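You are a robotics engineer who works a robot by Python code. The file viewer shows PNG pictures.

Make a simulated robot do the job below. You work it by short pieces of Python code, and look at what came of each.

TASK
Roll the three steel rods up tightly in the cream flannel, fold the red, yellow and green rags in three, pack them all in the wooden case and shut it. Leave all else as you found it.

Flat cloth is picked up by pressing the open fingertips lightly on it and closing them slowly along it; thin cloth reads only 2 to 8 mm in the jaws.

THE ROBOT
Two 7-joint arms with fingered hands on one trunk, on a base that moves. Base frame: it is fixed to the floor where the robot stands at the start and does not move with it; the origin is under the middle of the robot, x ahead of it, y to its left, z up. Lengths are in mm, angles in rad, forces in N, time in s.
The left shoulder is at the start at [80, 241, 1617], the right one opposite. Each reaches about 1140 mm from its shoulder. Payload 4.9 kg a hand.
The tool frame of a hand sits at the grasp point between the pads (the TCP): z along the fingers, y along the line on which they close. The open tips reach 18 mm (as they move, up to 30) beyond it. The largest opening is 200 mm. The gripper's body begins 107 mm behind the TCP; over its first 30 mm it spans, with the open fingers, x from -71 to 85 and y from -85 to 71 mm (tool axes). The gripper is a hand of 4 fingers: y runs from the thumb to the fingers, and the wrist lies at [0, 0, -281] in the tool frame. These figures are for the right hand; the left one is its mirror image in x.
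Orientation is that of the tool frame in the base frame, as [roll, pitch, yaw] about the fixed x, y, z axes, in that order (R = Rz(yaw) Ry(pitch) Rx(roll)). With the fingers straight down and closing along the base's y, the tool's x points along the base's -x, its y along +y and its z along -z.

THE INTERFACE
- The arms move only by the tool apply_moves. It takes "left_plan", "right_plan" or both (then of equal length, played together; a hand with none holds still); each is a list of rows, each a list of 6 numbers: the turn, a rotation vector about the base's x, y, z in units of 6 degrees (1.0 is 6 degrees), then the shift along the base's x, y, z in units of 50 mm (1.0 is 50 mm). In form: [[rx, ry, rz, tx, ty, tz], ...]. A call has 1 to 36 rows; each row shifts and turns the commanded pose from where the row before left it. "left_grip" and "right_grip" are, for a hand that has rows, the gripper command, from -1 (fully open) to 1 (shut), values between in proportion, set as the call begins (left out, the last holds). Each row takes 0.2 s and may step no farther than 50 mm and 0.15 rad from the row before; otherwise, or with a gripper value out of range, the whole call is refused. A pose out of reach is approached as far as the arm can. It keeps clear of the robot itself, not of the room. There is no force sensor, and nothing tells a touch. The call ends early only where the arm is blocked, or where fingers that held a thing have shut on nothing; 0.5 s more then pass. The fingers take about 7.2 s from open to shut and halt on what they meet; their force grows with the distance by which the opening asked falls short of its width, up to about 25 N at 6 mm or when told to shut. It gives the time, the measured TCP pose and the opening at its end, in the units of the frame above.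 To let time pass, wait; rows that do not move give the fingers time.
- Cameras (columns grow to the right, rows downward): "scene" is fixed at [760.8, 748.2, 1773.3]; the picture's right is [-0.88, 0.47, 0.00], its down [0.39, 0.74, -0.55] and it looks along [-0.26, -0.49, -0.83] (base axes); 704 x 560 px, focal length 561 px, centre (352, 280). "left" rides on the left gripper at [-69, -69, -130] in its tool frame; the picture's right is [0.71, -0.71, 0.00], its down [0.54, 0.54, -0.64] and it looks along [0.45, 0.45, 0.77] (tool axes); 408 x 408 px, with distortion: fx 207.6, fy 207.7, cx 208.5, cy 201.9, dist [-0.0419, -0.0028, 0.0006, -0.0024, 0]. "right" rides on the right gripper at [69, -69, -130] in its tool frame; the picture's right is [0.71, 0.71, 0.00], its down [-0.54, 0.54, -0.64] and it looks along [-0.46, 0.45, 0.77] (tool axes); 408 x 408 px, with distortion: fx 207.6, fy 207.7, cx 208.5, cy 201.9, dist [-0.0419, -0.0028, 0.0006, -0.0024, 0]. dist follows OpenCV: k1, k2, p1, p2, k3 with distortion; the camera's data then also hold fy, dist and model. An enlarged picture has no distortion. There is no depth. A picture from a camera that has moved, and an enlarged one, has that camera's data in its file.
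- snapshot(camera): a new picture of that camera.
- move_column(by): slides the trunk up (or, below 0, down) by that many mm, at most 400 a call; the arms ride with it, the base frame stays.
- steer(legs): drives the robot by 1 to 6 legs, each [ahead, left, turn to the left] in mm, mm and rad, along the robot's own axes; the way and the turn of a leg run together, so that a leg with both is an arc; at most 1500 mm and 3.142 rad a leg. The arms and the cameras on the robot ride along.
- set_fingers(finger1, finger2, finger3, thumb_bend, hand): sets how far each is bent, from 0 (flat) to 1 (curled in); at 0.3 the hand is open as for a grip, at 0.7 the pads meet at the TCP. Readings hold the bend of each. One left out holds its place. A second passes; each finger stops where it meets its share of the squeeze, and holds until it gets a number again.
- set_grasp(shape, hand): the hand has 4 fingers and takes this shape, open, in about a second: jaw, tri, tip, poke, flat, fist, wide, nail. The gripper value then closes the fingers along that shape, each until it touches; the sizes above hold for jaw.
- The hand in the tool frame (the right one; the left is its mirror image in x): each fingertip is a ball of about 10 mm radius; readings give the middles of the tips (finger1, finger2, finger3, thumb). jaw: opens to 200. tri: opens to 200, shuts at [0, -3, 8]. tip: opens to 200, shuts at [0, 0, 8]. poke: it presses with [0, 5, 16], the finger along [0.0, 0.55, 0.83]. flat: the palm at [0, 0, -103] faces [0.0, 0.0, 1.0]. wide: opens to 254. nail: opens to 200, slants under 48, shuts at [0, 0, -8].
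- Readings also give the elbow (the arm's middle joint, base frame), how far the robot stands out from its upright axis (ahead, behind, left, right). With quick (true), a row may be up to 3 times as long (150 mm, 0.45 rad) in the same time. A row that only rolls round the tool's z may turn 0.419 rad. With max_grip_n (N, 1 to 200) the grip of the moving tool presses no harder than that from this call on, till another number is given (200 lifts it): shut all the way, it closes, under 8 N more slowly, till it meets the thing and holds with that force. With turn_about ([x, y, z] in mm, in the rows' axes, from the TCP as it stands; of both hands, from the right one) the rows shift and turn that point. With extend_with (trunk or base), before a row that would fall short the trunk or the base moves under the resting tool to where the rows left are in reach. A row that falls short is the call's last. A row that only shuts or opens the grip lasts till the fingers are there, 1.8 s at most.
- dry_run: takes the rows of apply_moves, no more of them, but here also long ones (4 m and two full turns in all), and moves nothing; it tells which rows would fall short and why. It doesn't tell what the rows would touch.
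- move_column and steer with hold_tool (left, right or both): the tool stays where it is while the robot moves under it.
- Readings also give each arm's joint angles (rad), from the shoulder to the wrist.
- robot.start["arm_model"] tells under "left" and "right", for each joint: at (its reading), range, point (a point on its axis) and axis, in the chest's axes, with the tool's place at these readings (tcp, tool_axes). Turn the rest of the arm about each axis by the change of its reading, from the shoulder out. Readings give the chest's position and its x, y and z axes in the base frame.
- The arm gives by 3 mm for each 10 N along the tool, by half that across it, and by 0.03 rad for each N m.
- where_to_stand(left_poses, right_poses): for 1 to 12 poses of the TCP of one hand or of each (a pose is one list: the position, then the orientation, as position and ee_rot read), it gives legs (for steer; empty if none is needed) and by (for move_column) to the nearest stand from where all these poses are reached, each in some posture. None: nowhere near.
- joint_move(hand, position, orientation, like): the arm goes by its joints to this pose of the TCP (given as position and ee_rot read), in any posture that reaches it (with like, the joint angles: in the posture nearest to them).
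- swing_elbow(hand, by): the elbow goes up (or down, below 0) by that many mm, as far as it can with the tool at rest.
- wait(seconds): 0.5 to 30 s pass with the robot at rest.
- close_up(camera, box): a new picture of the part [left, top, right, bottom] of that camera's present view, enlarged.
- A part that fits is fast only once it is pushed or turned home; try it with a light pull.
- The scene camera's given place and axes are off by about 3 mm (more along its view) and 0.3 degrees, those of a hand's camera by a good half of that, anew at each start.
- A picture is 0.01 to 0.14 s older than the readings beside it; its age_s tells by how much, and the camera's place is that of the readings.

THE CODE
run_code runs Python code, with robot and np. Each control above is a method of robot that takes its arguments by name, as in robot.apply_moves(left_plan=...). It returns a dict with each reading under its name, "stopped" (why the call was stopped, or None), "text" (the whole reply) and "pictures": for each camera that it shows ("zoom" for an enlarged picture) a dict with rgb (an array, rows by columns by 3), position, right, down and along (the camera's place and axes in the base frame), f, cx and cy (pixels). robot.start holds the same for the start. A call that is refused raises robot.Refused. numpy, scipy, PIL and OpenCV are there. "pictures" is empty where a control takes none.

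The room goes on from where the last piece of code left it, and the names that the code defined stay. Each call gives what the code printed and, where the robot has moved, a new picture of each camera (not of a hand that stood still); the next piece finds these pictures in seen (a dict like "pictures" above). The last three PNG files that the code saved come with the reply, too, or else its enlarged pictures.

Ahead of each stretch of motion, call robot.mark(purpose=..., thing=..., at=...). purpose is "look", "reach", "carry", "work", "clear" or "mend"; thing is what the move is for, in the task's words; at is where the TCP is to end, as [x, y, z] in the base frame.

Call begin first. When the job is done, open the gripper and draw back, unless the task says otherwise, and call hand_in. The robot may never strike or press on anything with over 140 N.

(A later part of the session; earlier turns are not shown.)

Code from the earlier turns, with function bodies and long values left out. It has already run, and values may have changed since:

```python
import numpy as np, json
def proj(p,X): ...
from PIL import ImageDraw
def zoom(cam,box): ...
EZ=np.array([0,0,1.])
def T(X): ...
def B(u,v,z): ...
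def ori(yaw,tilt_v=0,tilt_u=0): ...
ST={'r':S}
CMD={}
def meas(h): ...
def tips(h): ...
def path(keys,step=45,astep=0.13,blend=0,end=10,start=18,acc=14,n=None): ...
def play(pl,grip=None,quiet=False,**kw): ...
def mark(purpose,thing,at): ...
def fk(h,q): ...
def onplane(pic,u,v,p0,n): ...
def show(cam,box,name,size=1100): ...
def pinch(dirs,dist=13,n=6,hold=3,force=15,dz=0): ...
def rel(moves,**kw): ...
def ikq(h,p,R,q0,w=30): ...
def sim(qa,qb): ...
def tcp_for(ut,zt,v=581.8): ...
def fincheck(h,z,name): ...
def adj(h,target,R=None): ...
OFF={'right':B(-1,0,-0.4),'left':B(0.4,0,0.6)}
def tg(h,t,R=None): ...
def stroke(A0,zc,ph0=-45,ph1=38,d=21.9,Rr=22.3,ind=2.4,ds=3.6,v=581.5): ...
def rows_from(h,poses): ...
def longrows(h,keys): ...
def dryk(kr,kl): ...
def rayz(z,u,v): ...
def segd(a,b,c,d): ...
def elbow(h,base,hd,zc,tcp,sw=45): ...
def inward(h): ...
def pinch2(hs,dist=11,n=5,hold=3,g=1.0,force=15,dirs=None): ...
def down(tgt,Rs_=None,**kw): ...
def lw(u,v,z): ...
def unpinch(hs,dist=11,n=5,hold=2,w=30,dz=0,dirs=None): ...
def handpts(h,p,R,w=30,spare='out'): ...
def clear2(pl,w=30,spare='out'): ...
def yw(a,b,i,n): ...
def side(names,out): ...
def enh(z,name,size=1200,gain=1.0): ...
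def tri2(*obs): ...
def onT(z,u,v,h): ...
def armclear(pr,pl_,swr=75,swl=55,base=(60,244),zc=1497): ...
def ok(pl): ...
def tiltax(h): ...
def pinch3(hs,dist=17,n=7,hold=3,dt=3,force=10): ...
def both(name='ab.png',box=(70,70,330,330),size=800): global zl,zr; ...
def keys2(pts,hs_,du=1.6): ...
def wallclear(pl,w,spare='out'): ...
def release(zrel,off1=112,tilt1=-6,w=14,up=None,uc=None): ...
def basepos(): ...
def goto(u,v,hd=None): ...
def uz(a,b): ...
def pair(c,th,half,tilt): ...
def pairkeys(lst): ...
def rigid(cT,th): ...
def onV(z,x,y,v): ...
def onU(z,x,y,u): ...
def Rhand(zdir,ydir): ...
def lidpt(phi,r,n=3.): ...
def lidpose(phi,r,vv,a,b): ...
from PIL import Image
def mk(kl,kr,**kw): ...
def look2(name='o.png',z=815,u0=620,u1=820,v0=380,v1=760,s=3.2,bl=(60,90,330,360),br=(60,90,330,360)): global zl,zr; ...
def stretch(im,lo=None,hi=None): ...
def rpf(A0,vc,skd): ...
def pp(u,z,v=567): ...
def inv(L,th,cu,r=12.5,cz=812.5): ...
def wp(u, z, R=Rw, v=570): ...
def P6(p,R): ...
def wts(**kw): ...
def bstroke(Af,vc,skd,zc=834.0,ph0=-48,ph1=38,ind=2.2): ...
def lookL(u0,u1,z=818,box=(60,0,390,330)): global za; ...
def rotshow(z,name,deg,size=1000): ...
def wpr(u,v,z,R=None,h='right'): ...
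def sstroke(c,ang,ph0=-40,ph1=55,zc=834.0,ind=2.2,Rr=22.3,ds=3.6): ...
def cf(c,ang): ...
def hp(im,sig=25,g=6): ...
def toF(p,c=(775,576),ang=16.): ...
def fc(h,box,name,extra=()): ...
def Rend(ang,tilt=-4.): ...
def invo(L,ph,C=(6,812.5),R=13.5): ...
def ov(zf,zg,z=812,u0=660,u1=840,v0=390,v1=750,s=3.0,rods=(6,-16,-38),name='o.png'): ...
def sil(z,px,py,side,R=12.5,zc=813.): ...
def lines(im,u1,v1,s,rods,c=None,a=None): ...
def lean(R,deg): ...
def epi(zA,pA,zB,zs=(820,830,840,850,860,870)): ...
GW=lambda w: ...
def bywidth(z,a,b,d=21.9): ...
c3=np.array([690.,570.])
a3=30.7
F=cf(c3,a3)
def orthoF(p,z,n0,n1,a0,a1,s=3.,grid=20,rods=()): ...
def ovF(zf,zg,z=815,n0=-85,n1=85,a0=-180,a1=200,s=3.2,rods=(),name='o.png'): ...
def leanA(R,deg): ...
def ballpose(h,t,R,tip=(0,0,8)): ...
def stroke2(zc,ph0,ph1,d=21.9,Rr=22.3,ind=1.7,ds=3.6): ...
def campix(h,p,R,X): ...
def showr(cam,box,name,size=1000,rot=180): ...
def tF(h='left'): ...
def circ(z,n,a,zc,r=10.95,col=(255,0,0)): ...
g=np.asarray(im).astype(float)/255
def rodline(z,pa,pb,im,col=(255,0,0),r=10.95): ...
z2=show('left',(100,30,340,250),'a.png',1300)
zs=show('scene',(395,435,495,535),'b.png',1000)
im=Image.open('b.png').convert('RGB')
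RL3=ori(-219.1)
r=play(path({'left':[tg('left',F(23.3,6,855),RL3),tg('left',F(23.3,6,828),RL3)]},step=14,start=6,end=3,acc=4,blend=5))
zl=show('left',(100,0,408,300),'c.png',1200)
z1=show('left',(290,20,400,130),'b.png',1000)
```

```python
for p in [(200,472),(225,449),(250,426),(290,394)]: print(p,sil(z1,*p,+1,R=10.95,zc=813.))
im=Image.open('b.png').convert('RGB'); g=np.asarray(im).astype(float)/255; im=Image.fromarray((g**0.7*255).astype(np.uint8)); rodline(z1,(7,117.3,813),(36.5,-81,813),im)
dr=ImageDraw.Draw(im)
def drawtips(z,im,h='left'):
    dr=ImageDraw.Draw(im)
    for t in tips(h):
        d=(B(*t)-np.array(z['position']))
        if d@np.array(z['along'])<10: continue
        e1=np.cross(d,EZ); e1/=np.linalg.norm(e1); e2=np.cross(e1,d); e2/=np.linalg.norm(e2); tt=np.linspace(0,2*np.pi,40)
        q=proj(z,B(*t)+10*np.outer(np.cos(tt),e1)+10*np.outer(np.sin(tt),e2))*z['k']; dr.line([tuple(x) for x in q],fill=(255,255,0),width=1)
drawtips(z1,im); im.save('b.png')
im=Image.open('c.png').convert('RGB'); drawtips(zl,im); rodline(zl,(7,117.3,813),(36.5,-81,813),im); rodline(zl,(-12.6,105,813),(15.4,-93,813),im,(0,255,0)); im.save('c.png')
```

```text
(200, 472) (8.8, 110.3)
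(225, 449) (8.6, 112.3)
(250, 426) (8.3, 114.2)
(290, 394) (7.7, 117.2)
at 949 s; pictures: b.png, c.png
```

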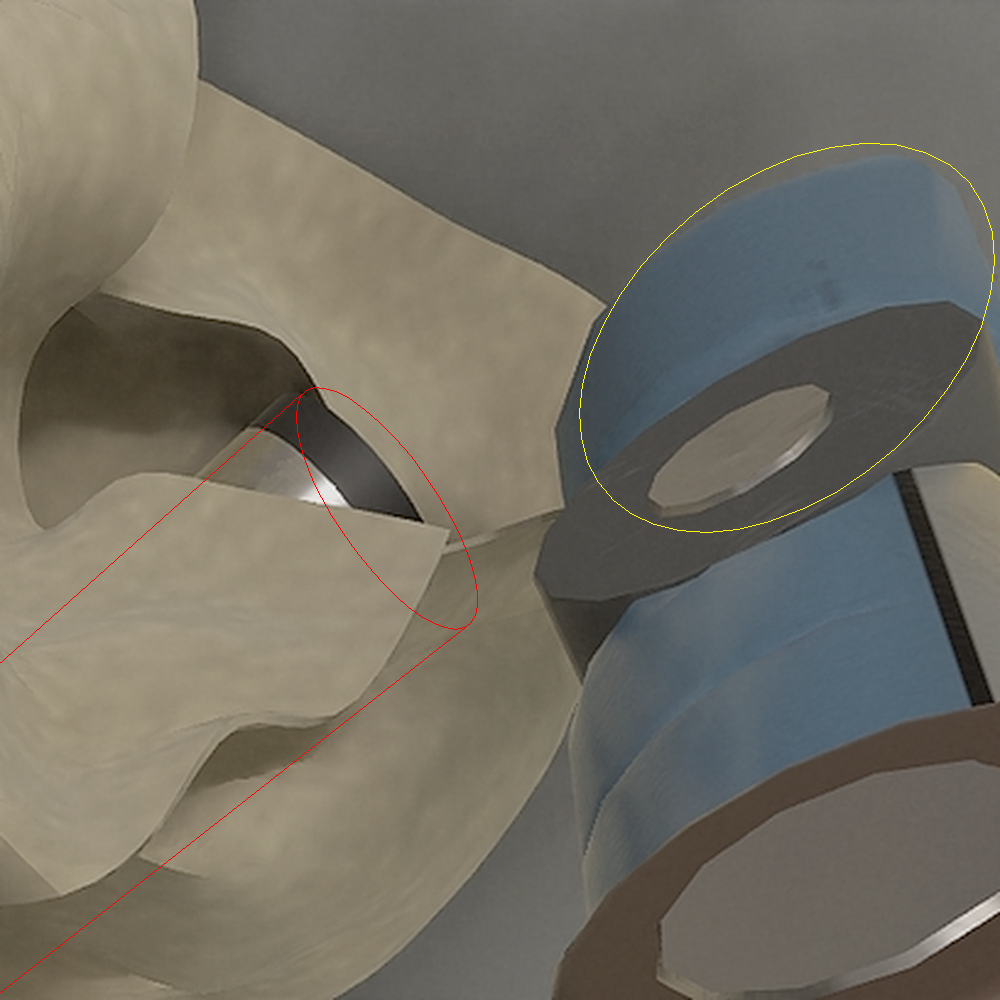

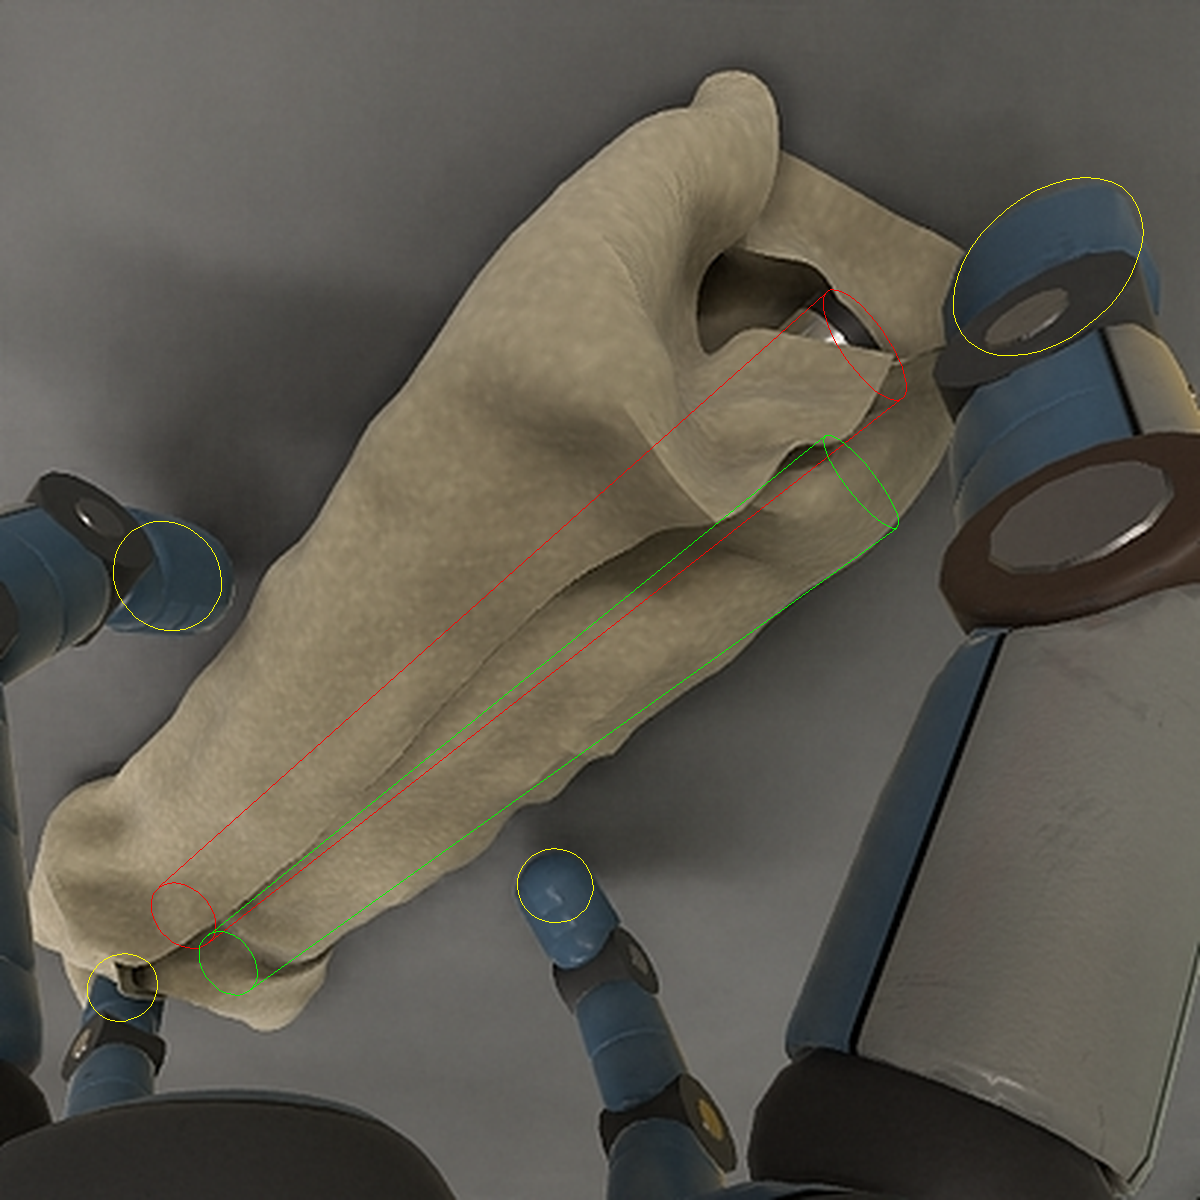

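```python
r=play(rel({'left':[(0,0,-8.3)]},n=3,start=4,acc=0,end=2,step=4),quiet=True); print(tF())
r=robot.set_fingers(finger2=0.38,thumb_bend=0.345,hand='left'); ST['r']=r; print(r['t'],r['left_bend'],r['left_fingertips']); print(tF())
zl=show('left',(100,0,408,300),'c.png',1200)
z1=show('left',(280,20,400,140),'b.png',1000)
zr=showr('right',(185,130,285,230),'a.png',rot=195)
```

```text
[[84.0, 14.7, 812.7], [39.8, -109.8, 816.3], [-36.7, -2.0, 812.1], [3.8, 133.9, 822.0]]
951.3 [0.49, 0.25, 0.5, 0.34] [[-62.0, 0.7, 7.1], [0.3, 116.6, 4.5], [59.9, -0.3, 8.1], [-0.1, -103.0, 10.8]]
[[83.3, 14.4, 814.3], [38.5, -109.3, 816.0], [-37.4, -2.3, 813.9], [7.1, 108.1, 812.0]]
at 952 s; pictures: scene, left, c.png, b.png, a.png
```

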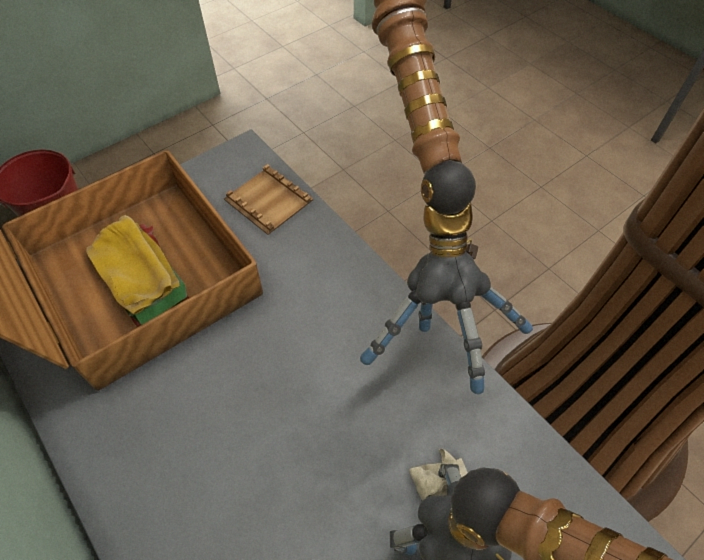

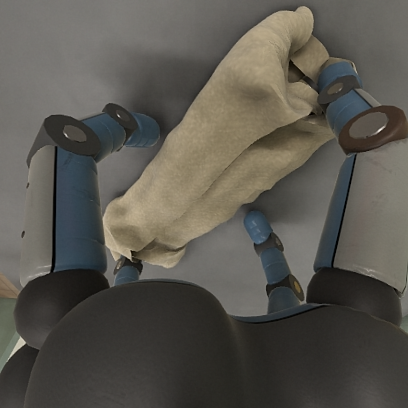

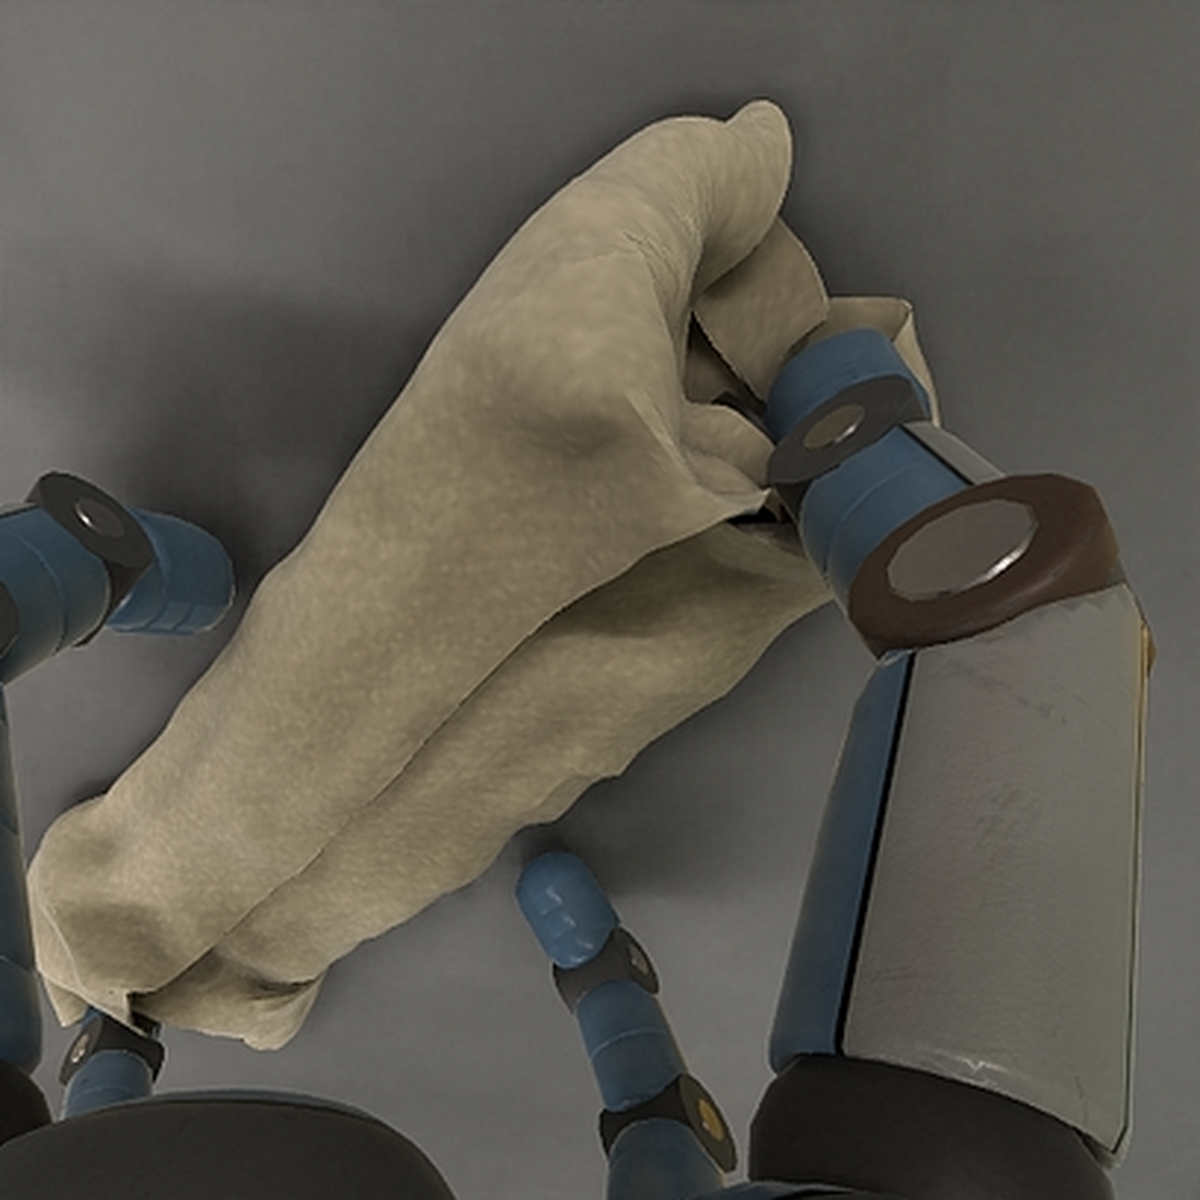

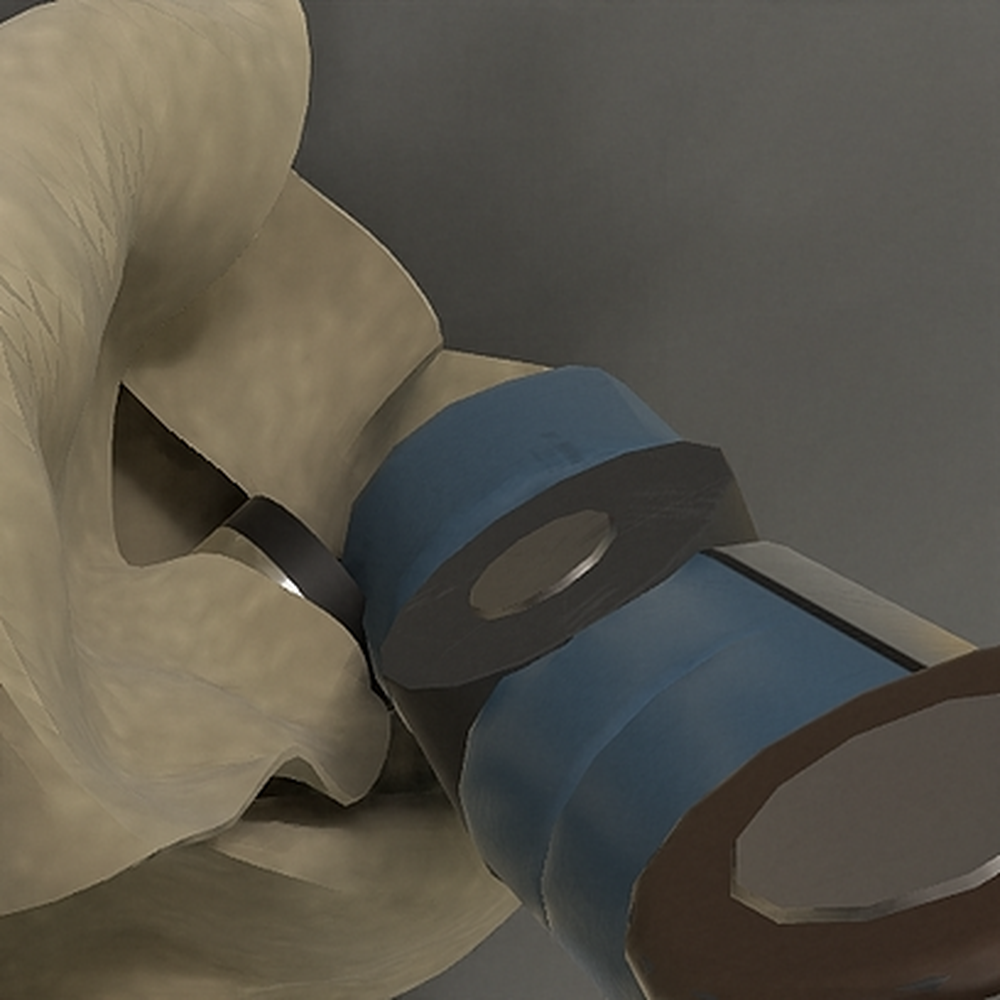

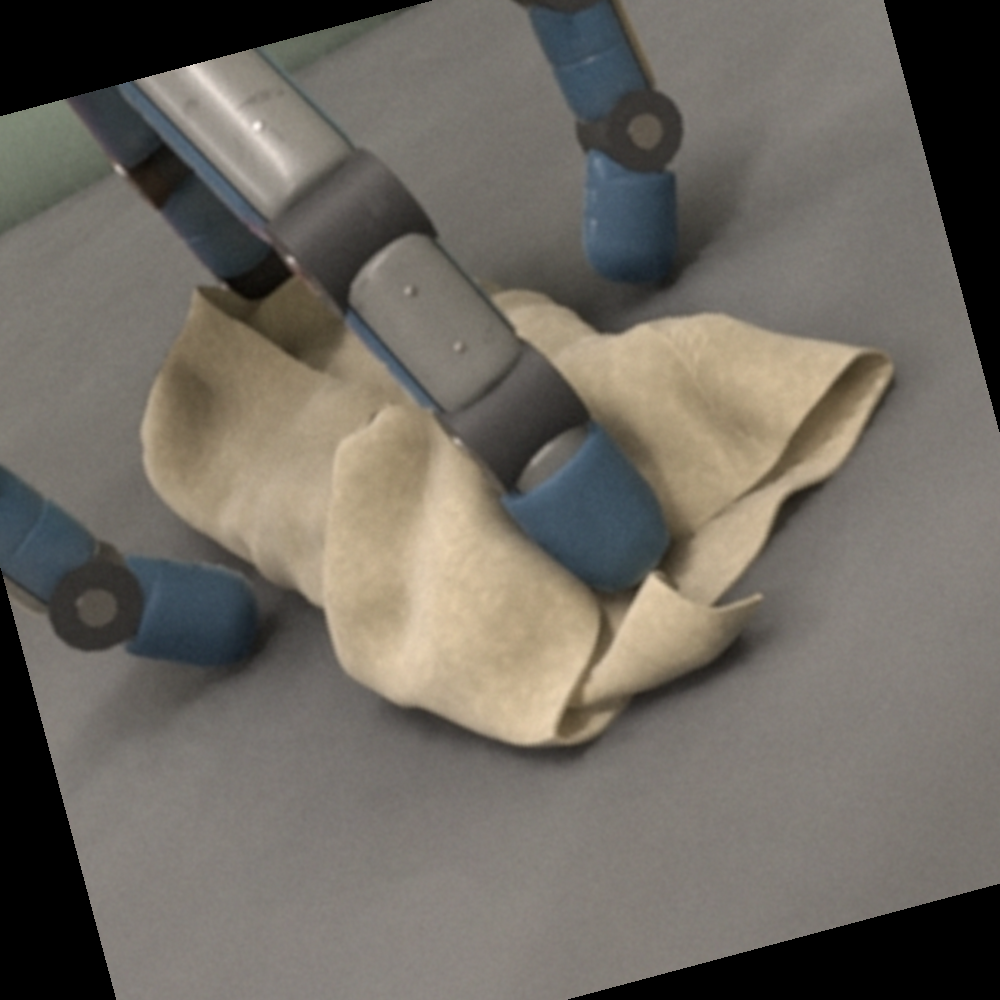

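```python
for p in [(195,552),(222,525),(250,497)]: print(p,sil(z1,*p,+1,R=10.95,zc=813.))
mark('carry','the flannel roll with the steel rods',B(741,-180,827))
r=play(rel({'left':[(0,0,8.5)]},n=3,start=3,acc=0,end=3,step=3)); print(r['t'],r['left_bend'],r['left_fingertips']); print(tF())
zl=show('left',(100,0,408,300),'c.png',1200)
z1=show('left',(280,20,400,140),'b.png',1000)
zr=showr('right',(185,130,285,230),'a.png',rot=195)
```

```text
(195, 552) (10.0, 101.4)
(222, 525) (9.9, 103.9)
(250, 497) (9.6, 106.4)
left t=953.6 T [673.9 587.2 828.4] err [ 2.  -1.  -1.3] rot err 0.1 w 109.0 fingers bend [0.49, 0.29, 0.5, 0.32] q [0.384, 1.251, -2.124, 1.497, 1.236, -1.019, -0.946]
953.6 [0.49, 0.29, 0.5, 0.32] [[-62.0, 0.7, 7.1], [-0.3, 112.3, 5.1], [59.9, -0.3, 8.1], [0.3, -108.5, 8.3]]
[[84.1, 14.8, 821.2], [39.2, -104.6, 823.3], [-36.7, -1.9, 820.4], [6.6, 113.8, 820.1]]
at 954 s; pictures: scene, left, c.png, b.png, a.png
```

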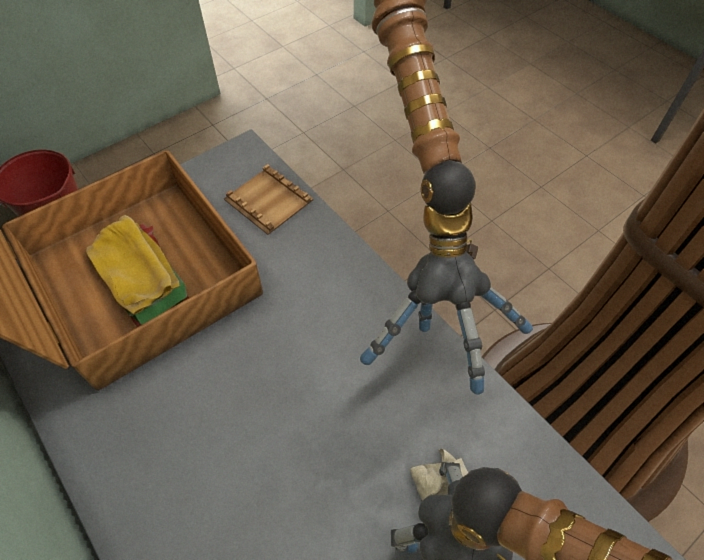

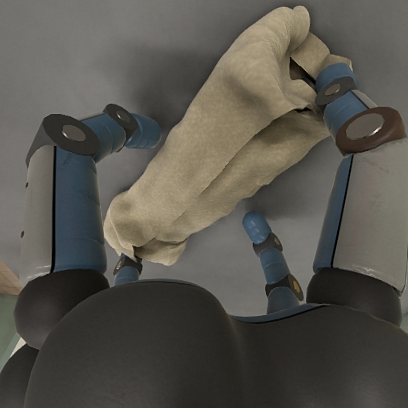

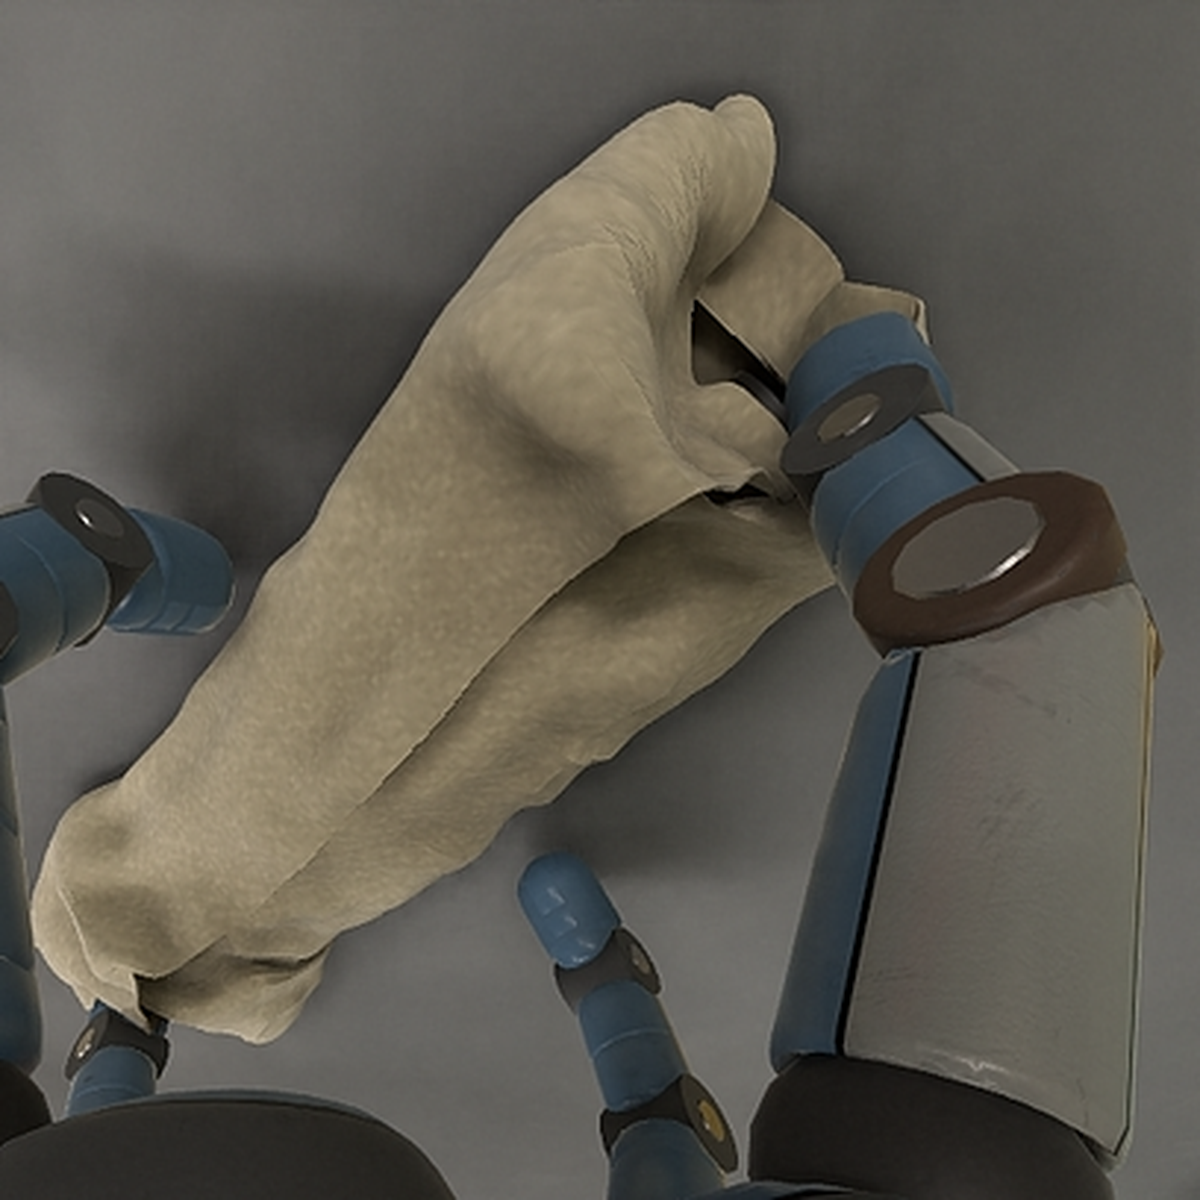

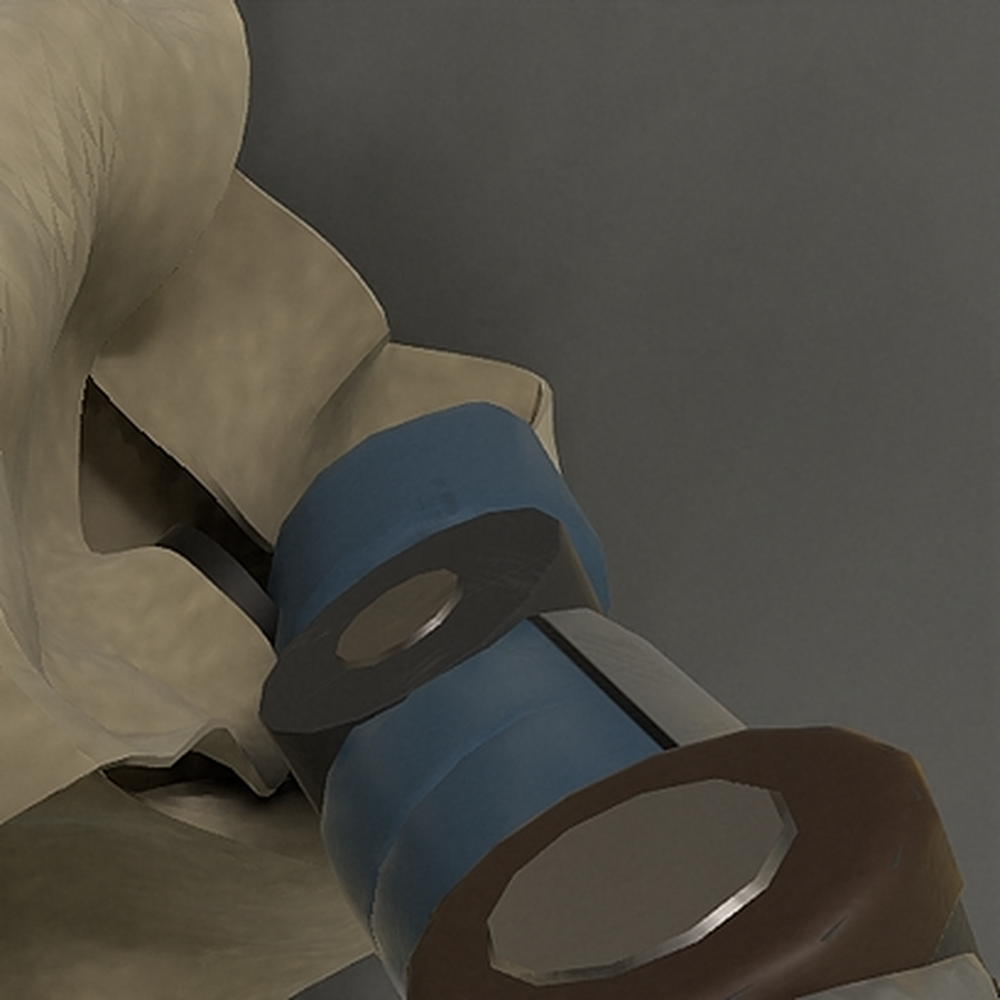

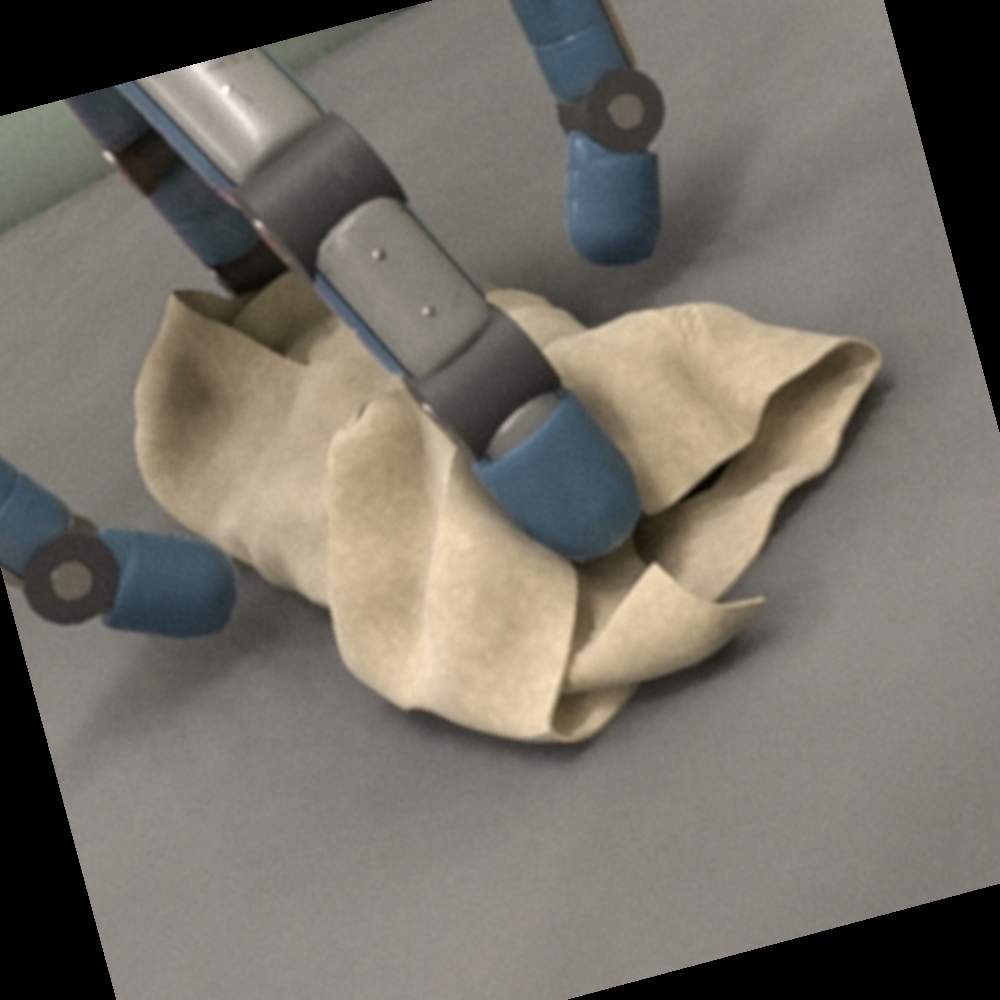

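```python
r=robot.wait(seconds=0.5); ST['r']=r; print(r['t'],r['left_bend'],r['left_fingertips']); print(tF())
z1=show('left',(280,20,400,140),'b.png',1000)
im=Image.open('b.png').convert('RGB'); g=np.asarray(im).astype(float)/255; im=Image.fromarray((g**0.6*255).astype(np.uint8)); drawtips(z1,im); im.save('b.png')
zl=show('left',(100,0,408,300),'c.png',1200)
zr=showr('right',(185,130,285,230),'a.png',rot=195)
```

```text
954.1 [0.49, 0.3, 0.5, 0.36] [[-62.0, 0.7, 7.1], [0.6, 108.5, 6.4], [59.9, -0.3, 8.1], [0.1, -110.1, 5.1]]
[[84.0, 14.8, 821.1], [37.7, -100.9, 821.9], [-36.8, -1.8, 820.3], [6.5, 115.5, 823.2]]
at 955 s; pictures: scene, b.png, c.png, a.png
```

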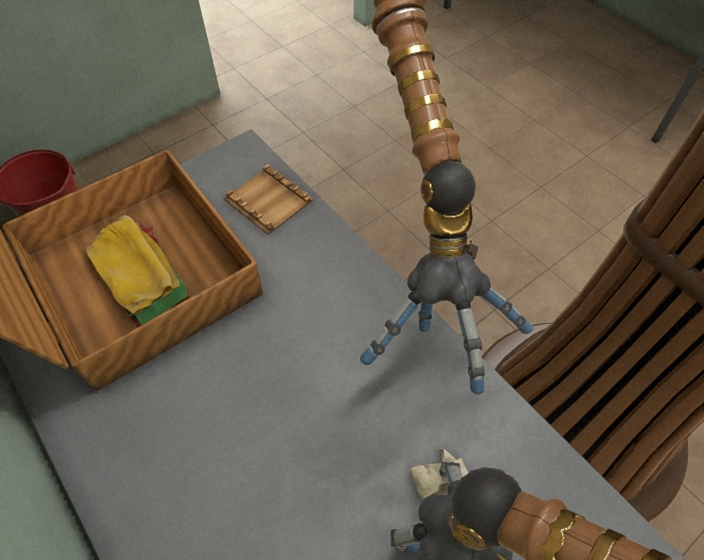

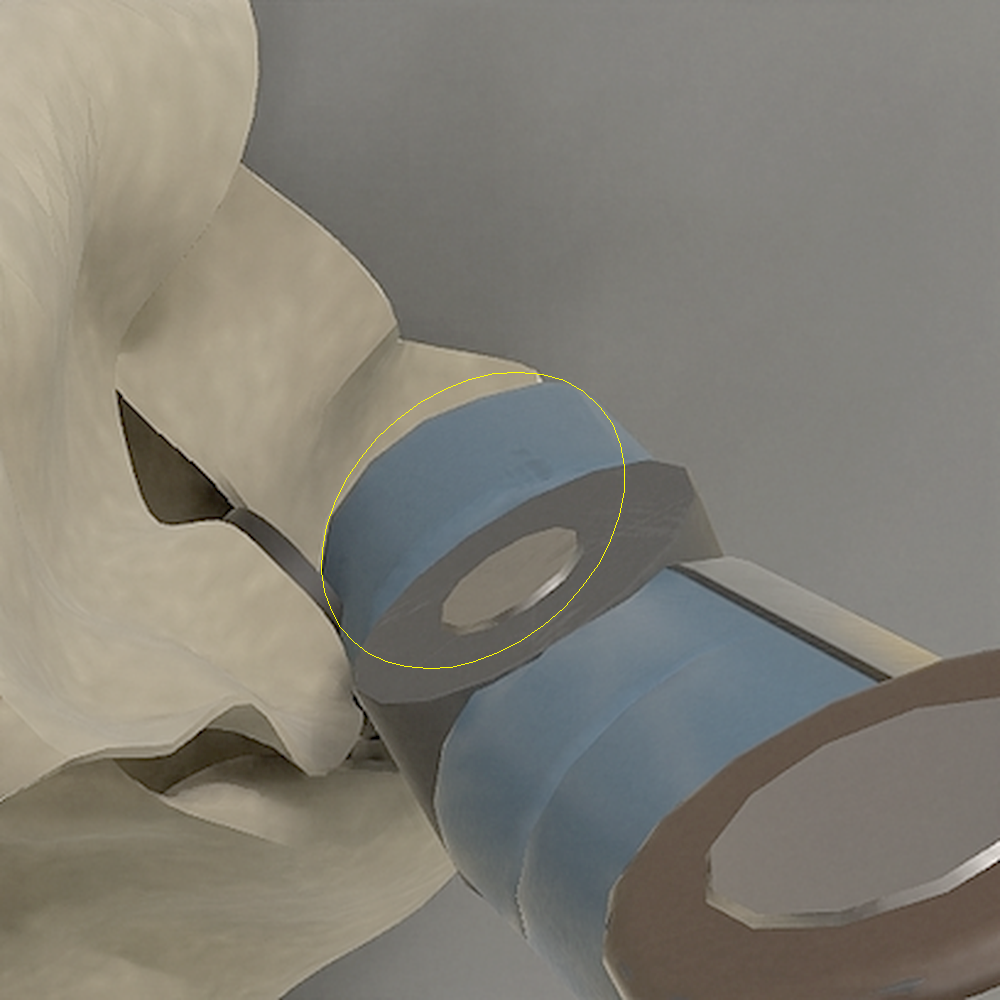

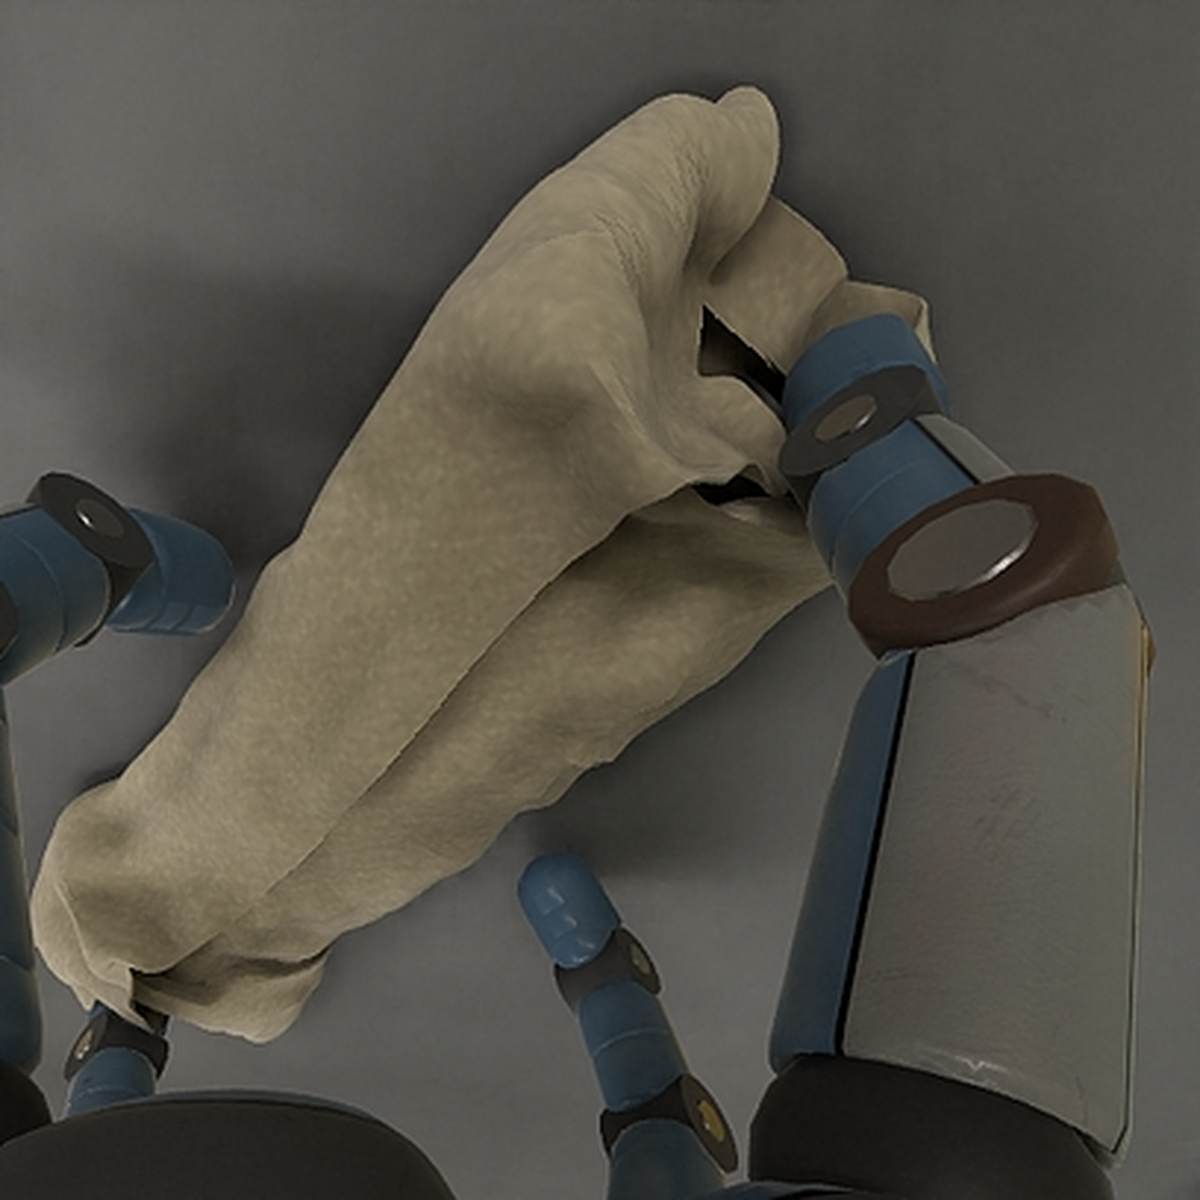

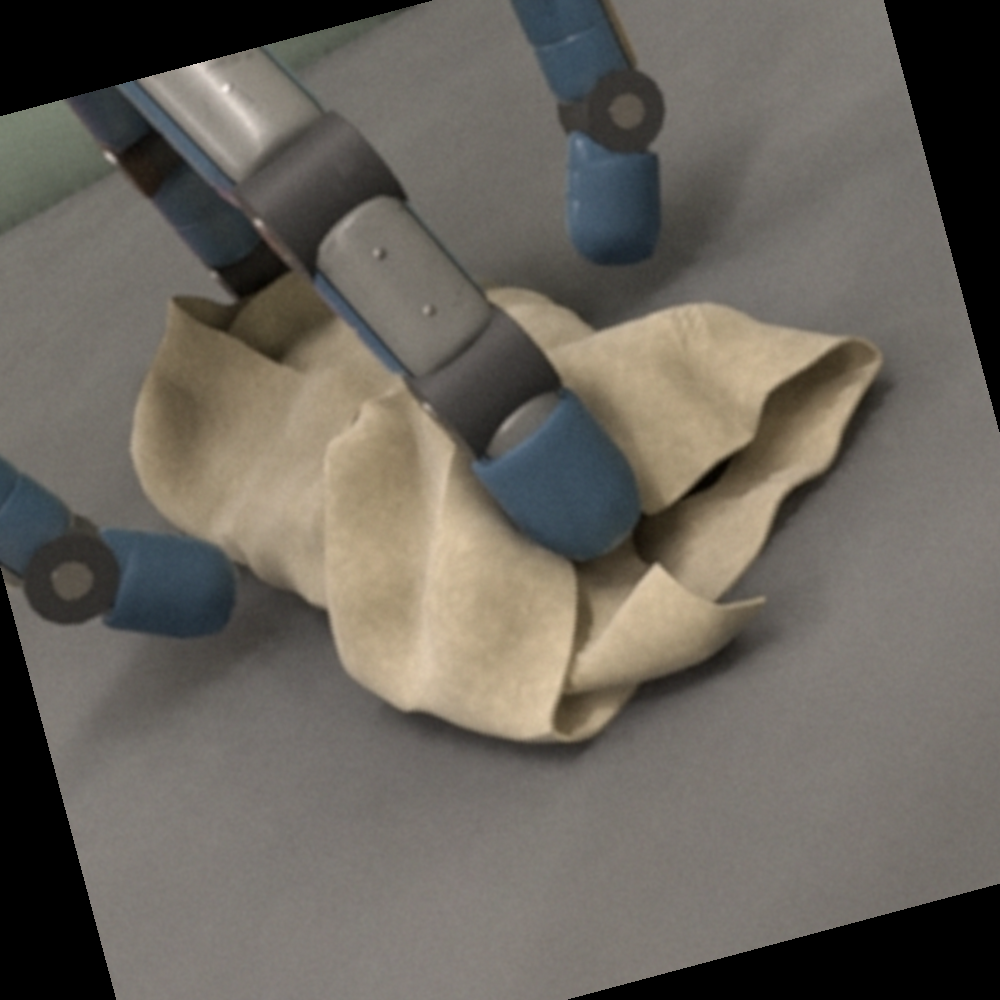

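```python
for i in range(2):
    r=robot.wait(seconds=0.5); ST['r']=r; print(r['t'],r['left_bend'],r['left_fingertips'])
z1=show('left',(280,20,400,140),'b.png',1000)
im=Image.open('b.png').convert('RGB'); g=np.asarray(im).astype(float)/255; im=Image.fromarray((g**0.6*255).astype(np.uint8)); drawtips(z1,im); im.save('b.png')
```

```text
955.6 [0.49, 0.31, 0.5, 0.36] [[-62.0, 0.7, 7.1], [0.6, 108.5, 6.4], [59.9, -0.3, 8.1], [-0.4, -110.1, 3.4]]
956.1 [0.49, 0.3, 0.5, 0.33] [[-62.0, 0.7, 7.1], [-0.3, 110.1, 5.9], [59.9, -0.3, 8.1], [-0.7, -107.9, 8.5]]
at 956 s; pictures: scene, b.png
```

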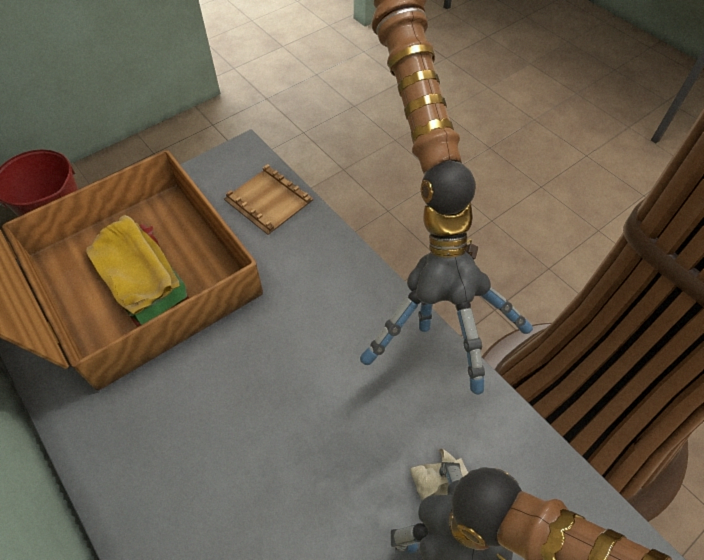

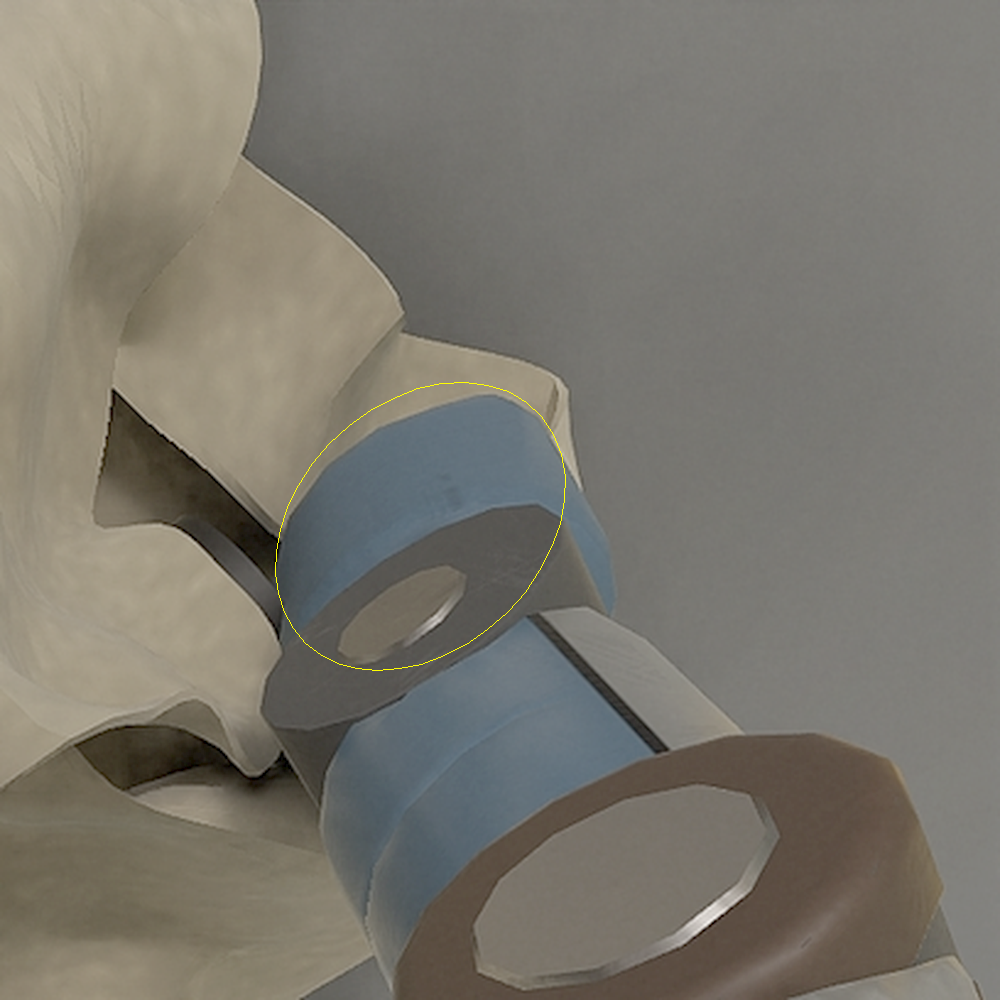

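```python
r=robot.set_fingers(finger1=0.585,finger3=0.585,hand='left'); ST['r']=r; print(r['t'],r['left_bend'],r['left_fingertips']); print(tF())
zl=show('left',(100,0,408,300),'c.png',1200)
zr=showr('right',(185,130,285,230),'a.png',rot=195)
z1=show('left',(280,20,400,140),'b.png',1000)
```

```text
958.1 [0.58, 0.31, 0.58, 0.37] [[-39.6, -0.3, 8.9], [-0.6, 106.7, 5.1], [39.9, -0.7, 8.2], [-0.1, -110.8, 3.7]]
[[61.8, 12.6, 819.5], [38.7, -99.0, 823.3], [-16.9, 1.4, 820.2], [6.7, 116.2, 824.7]]
at 958 s; pictures: scene, left, c.png, a.png, b.png
```

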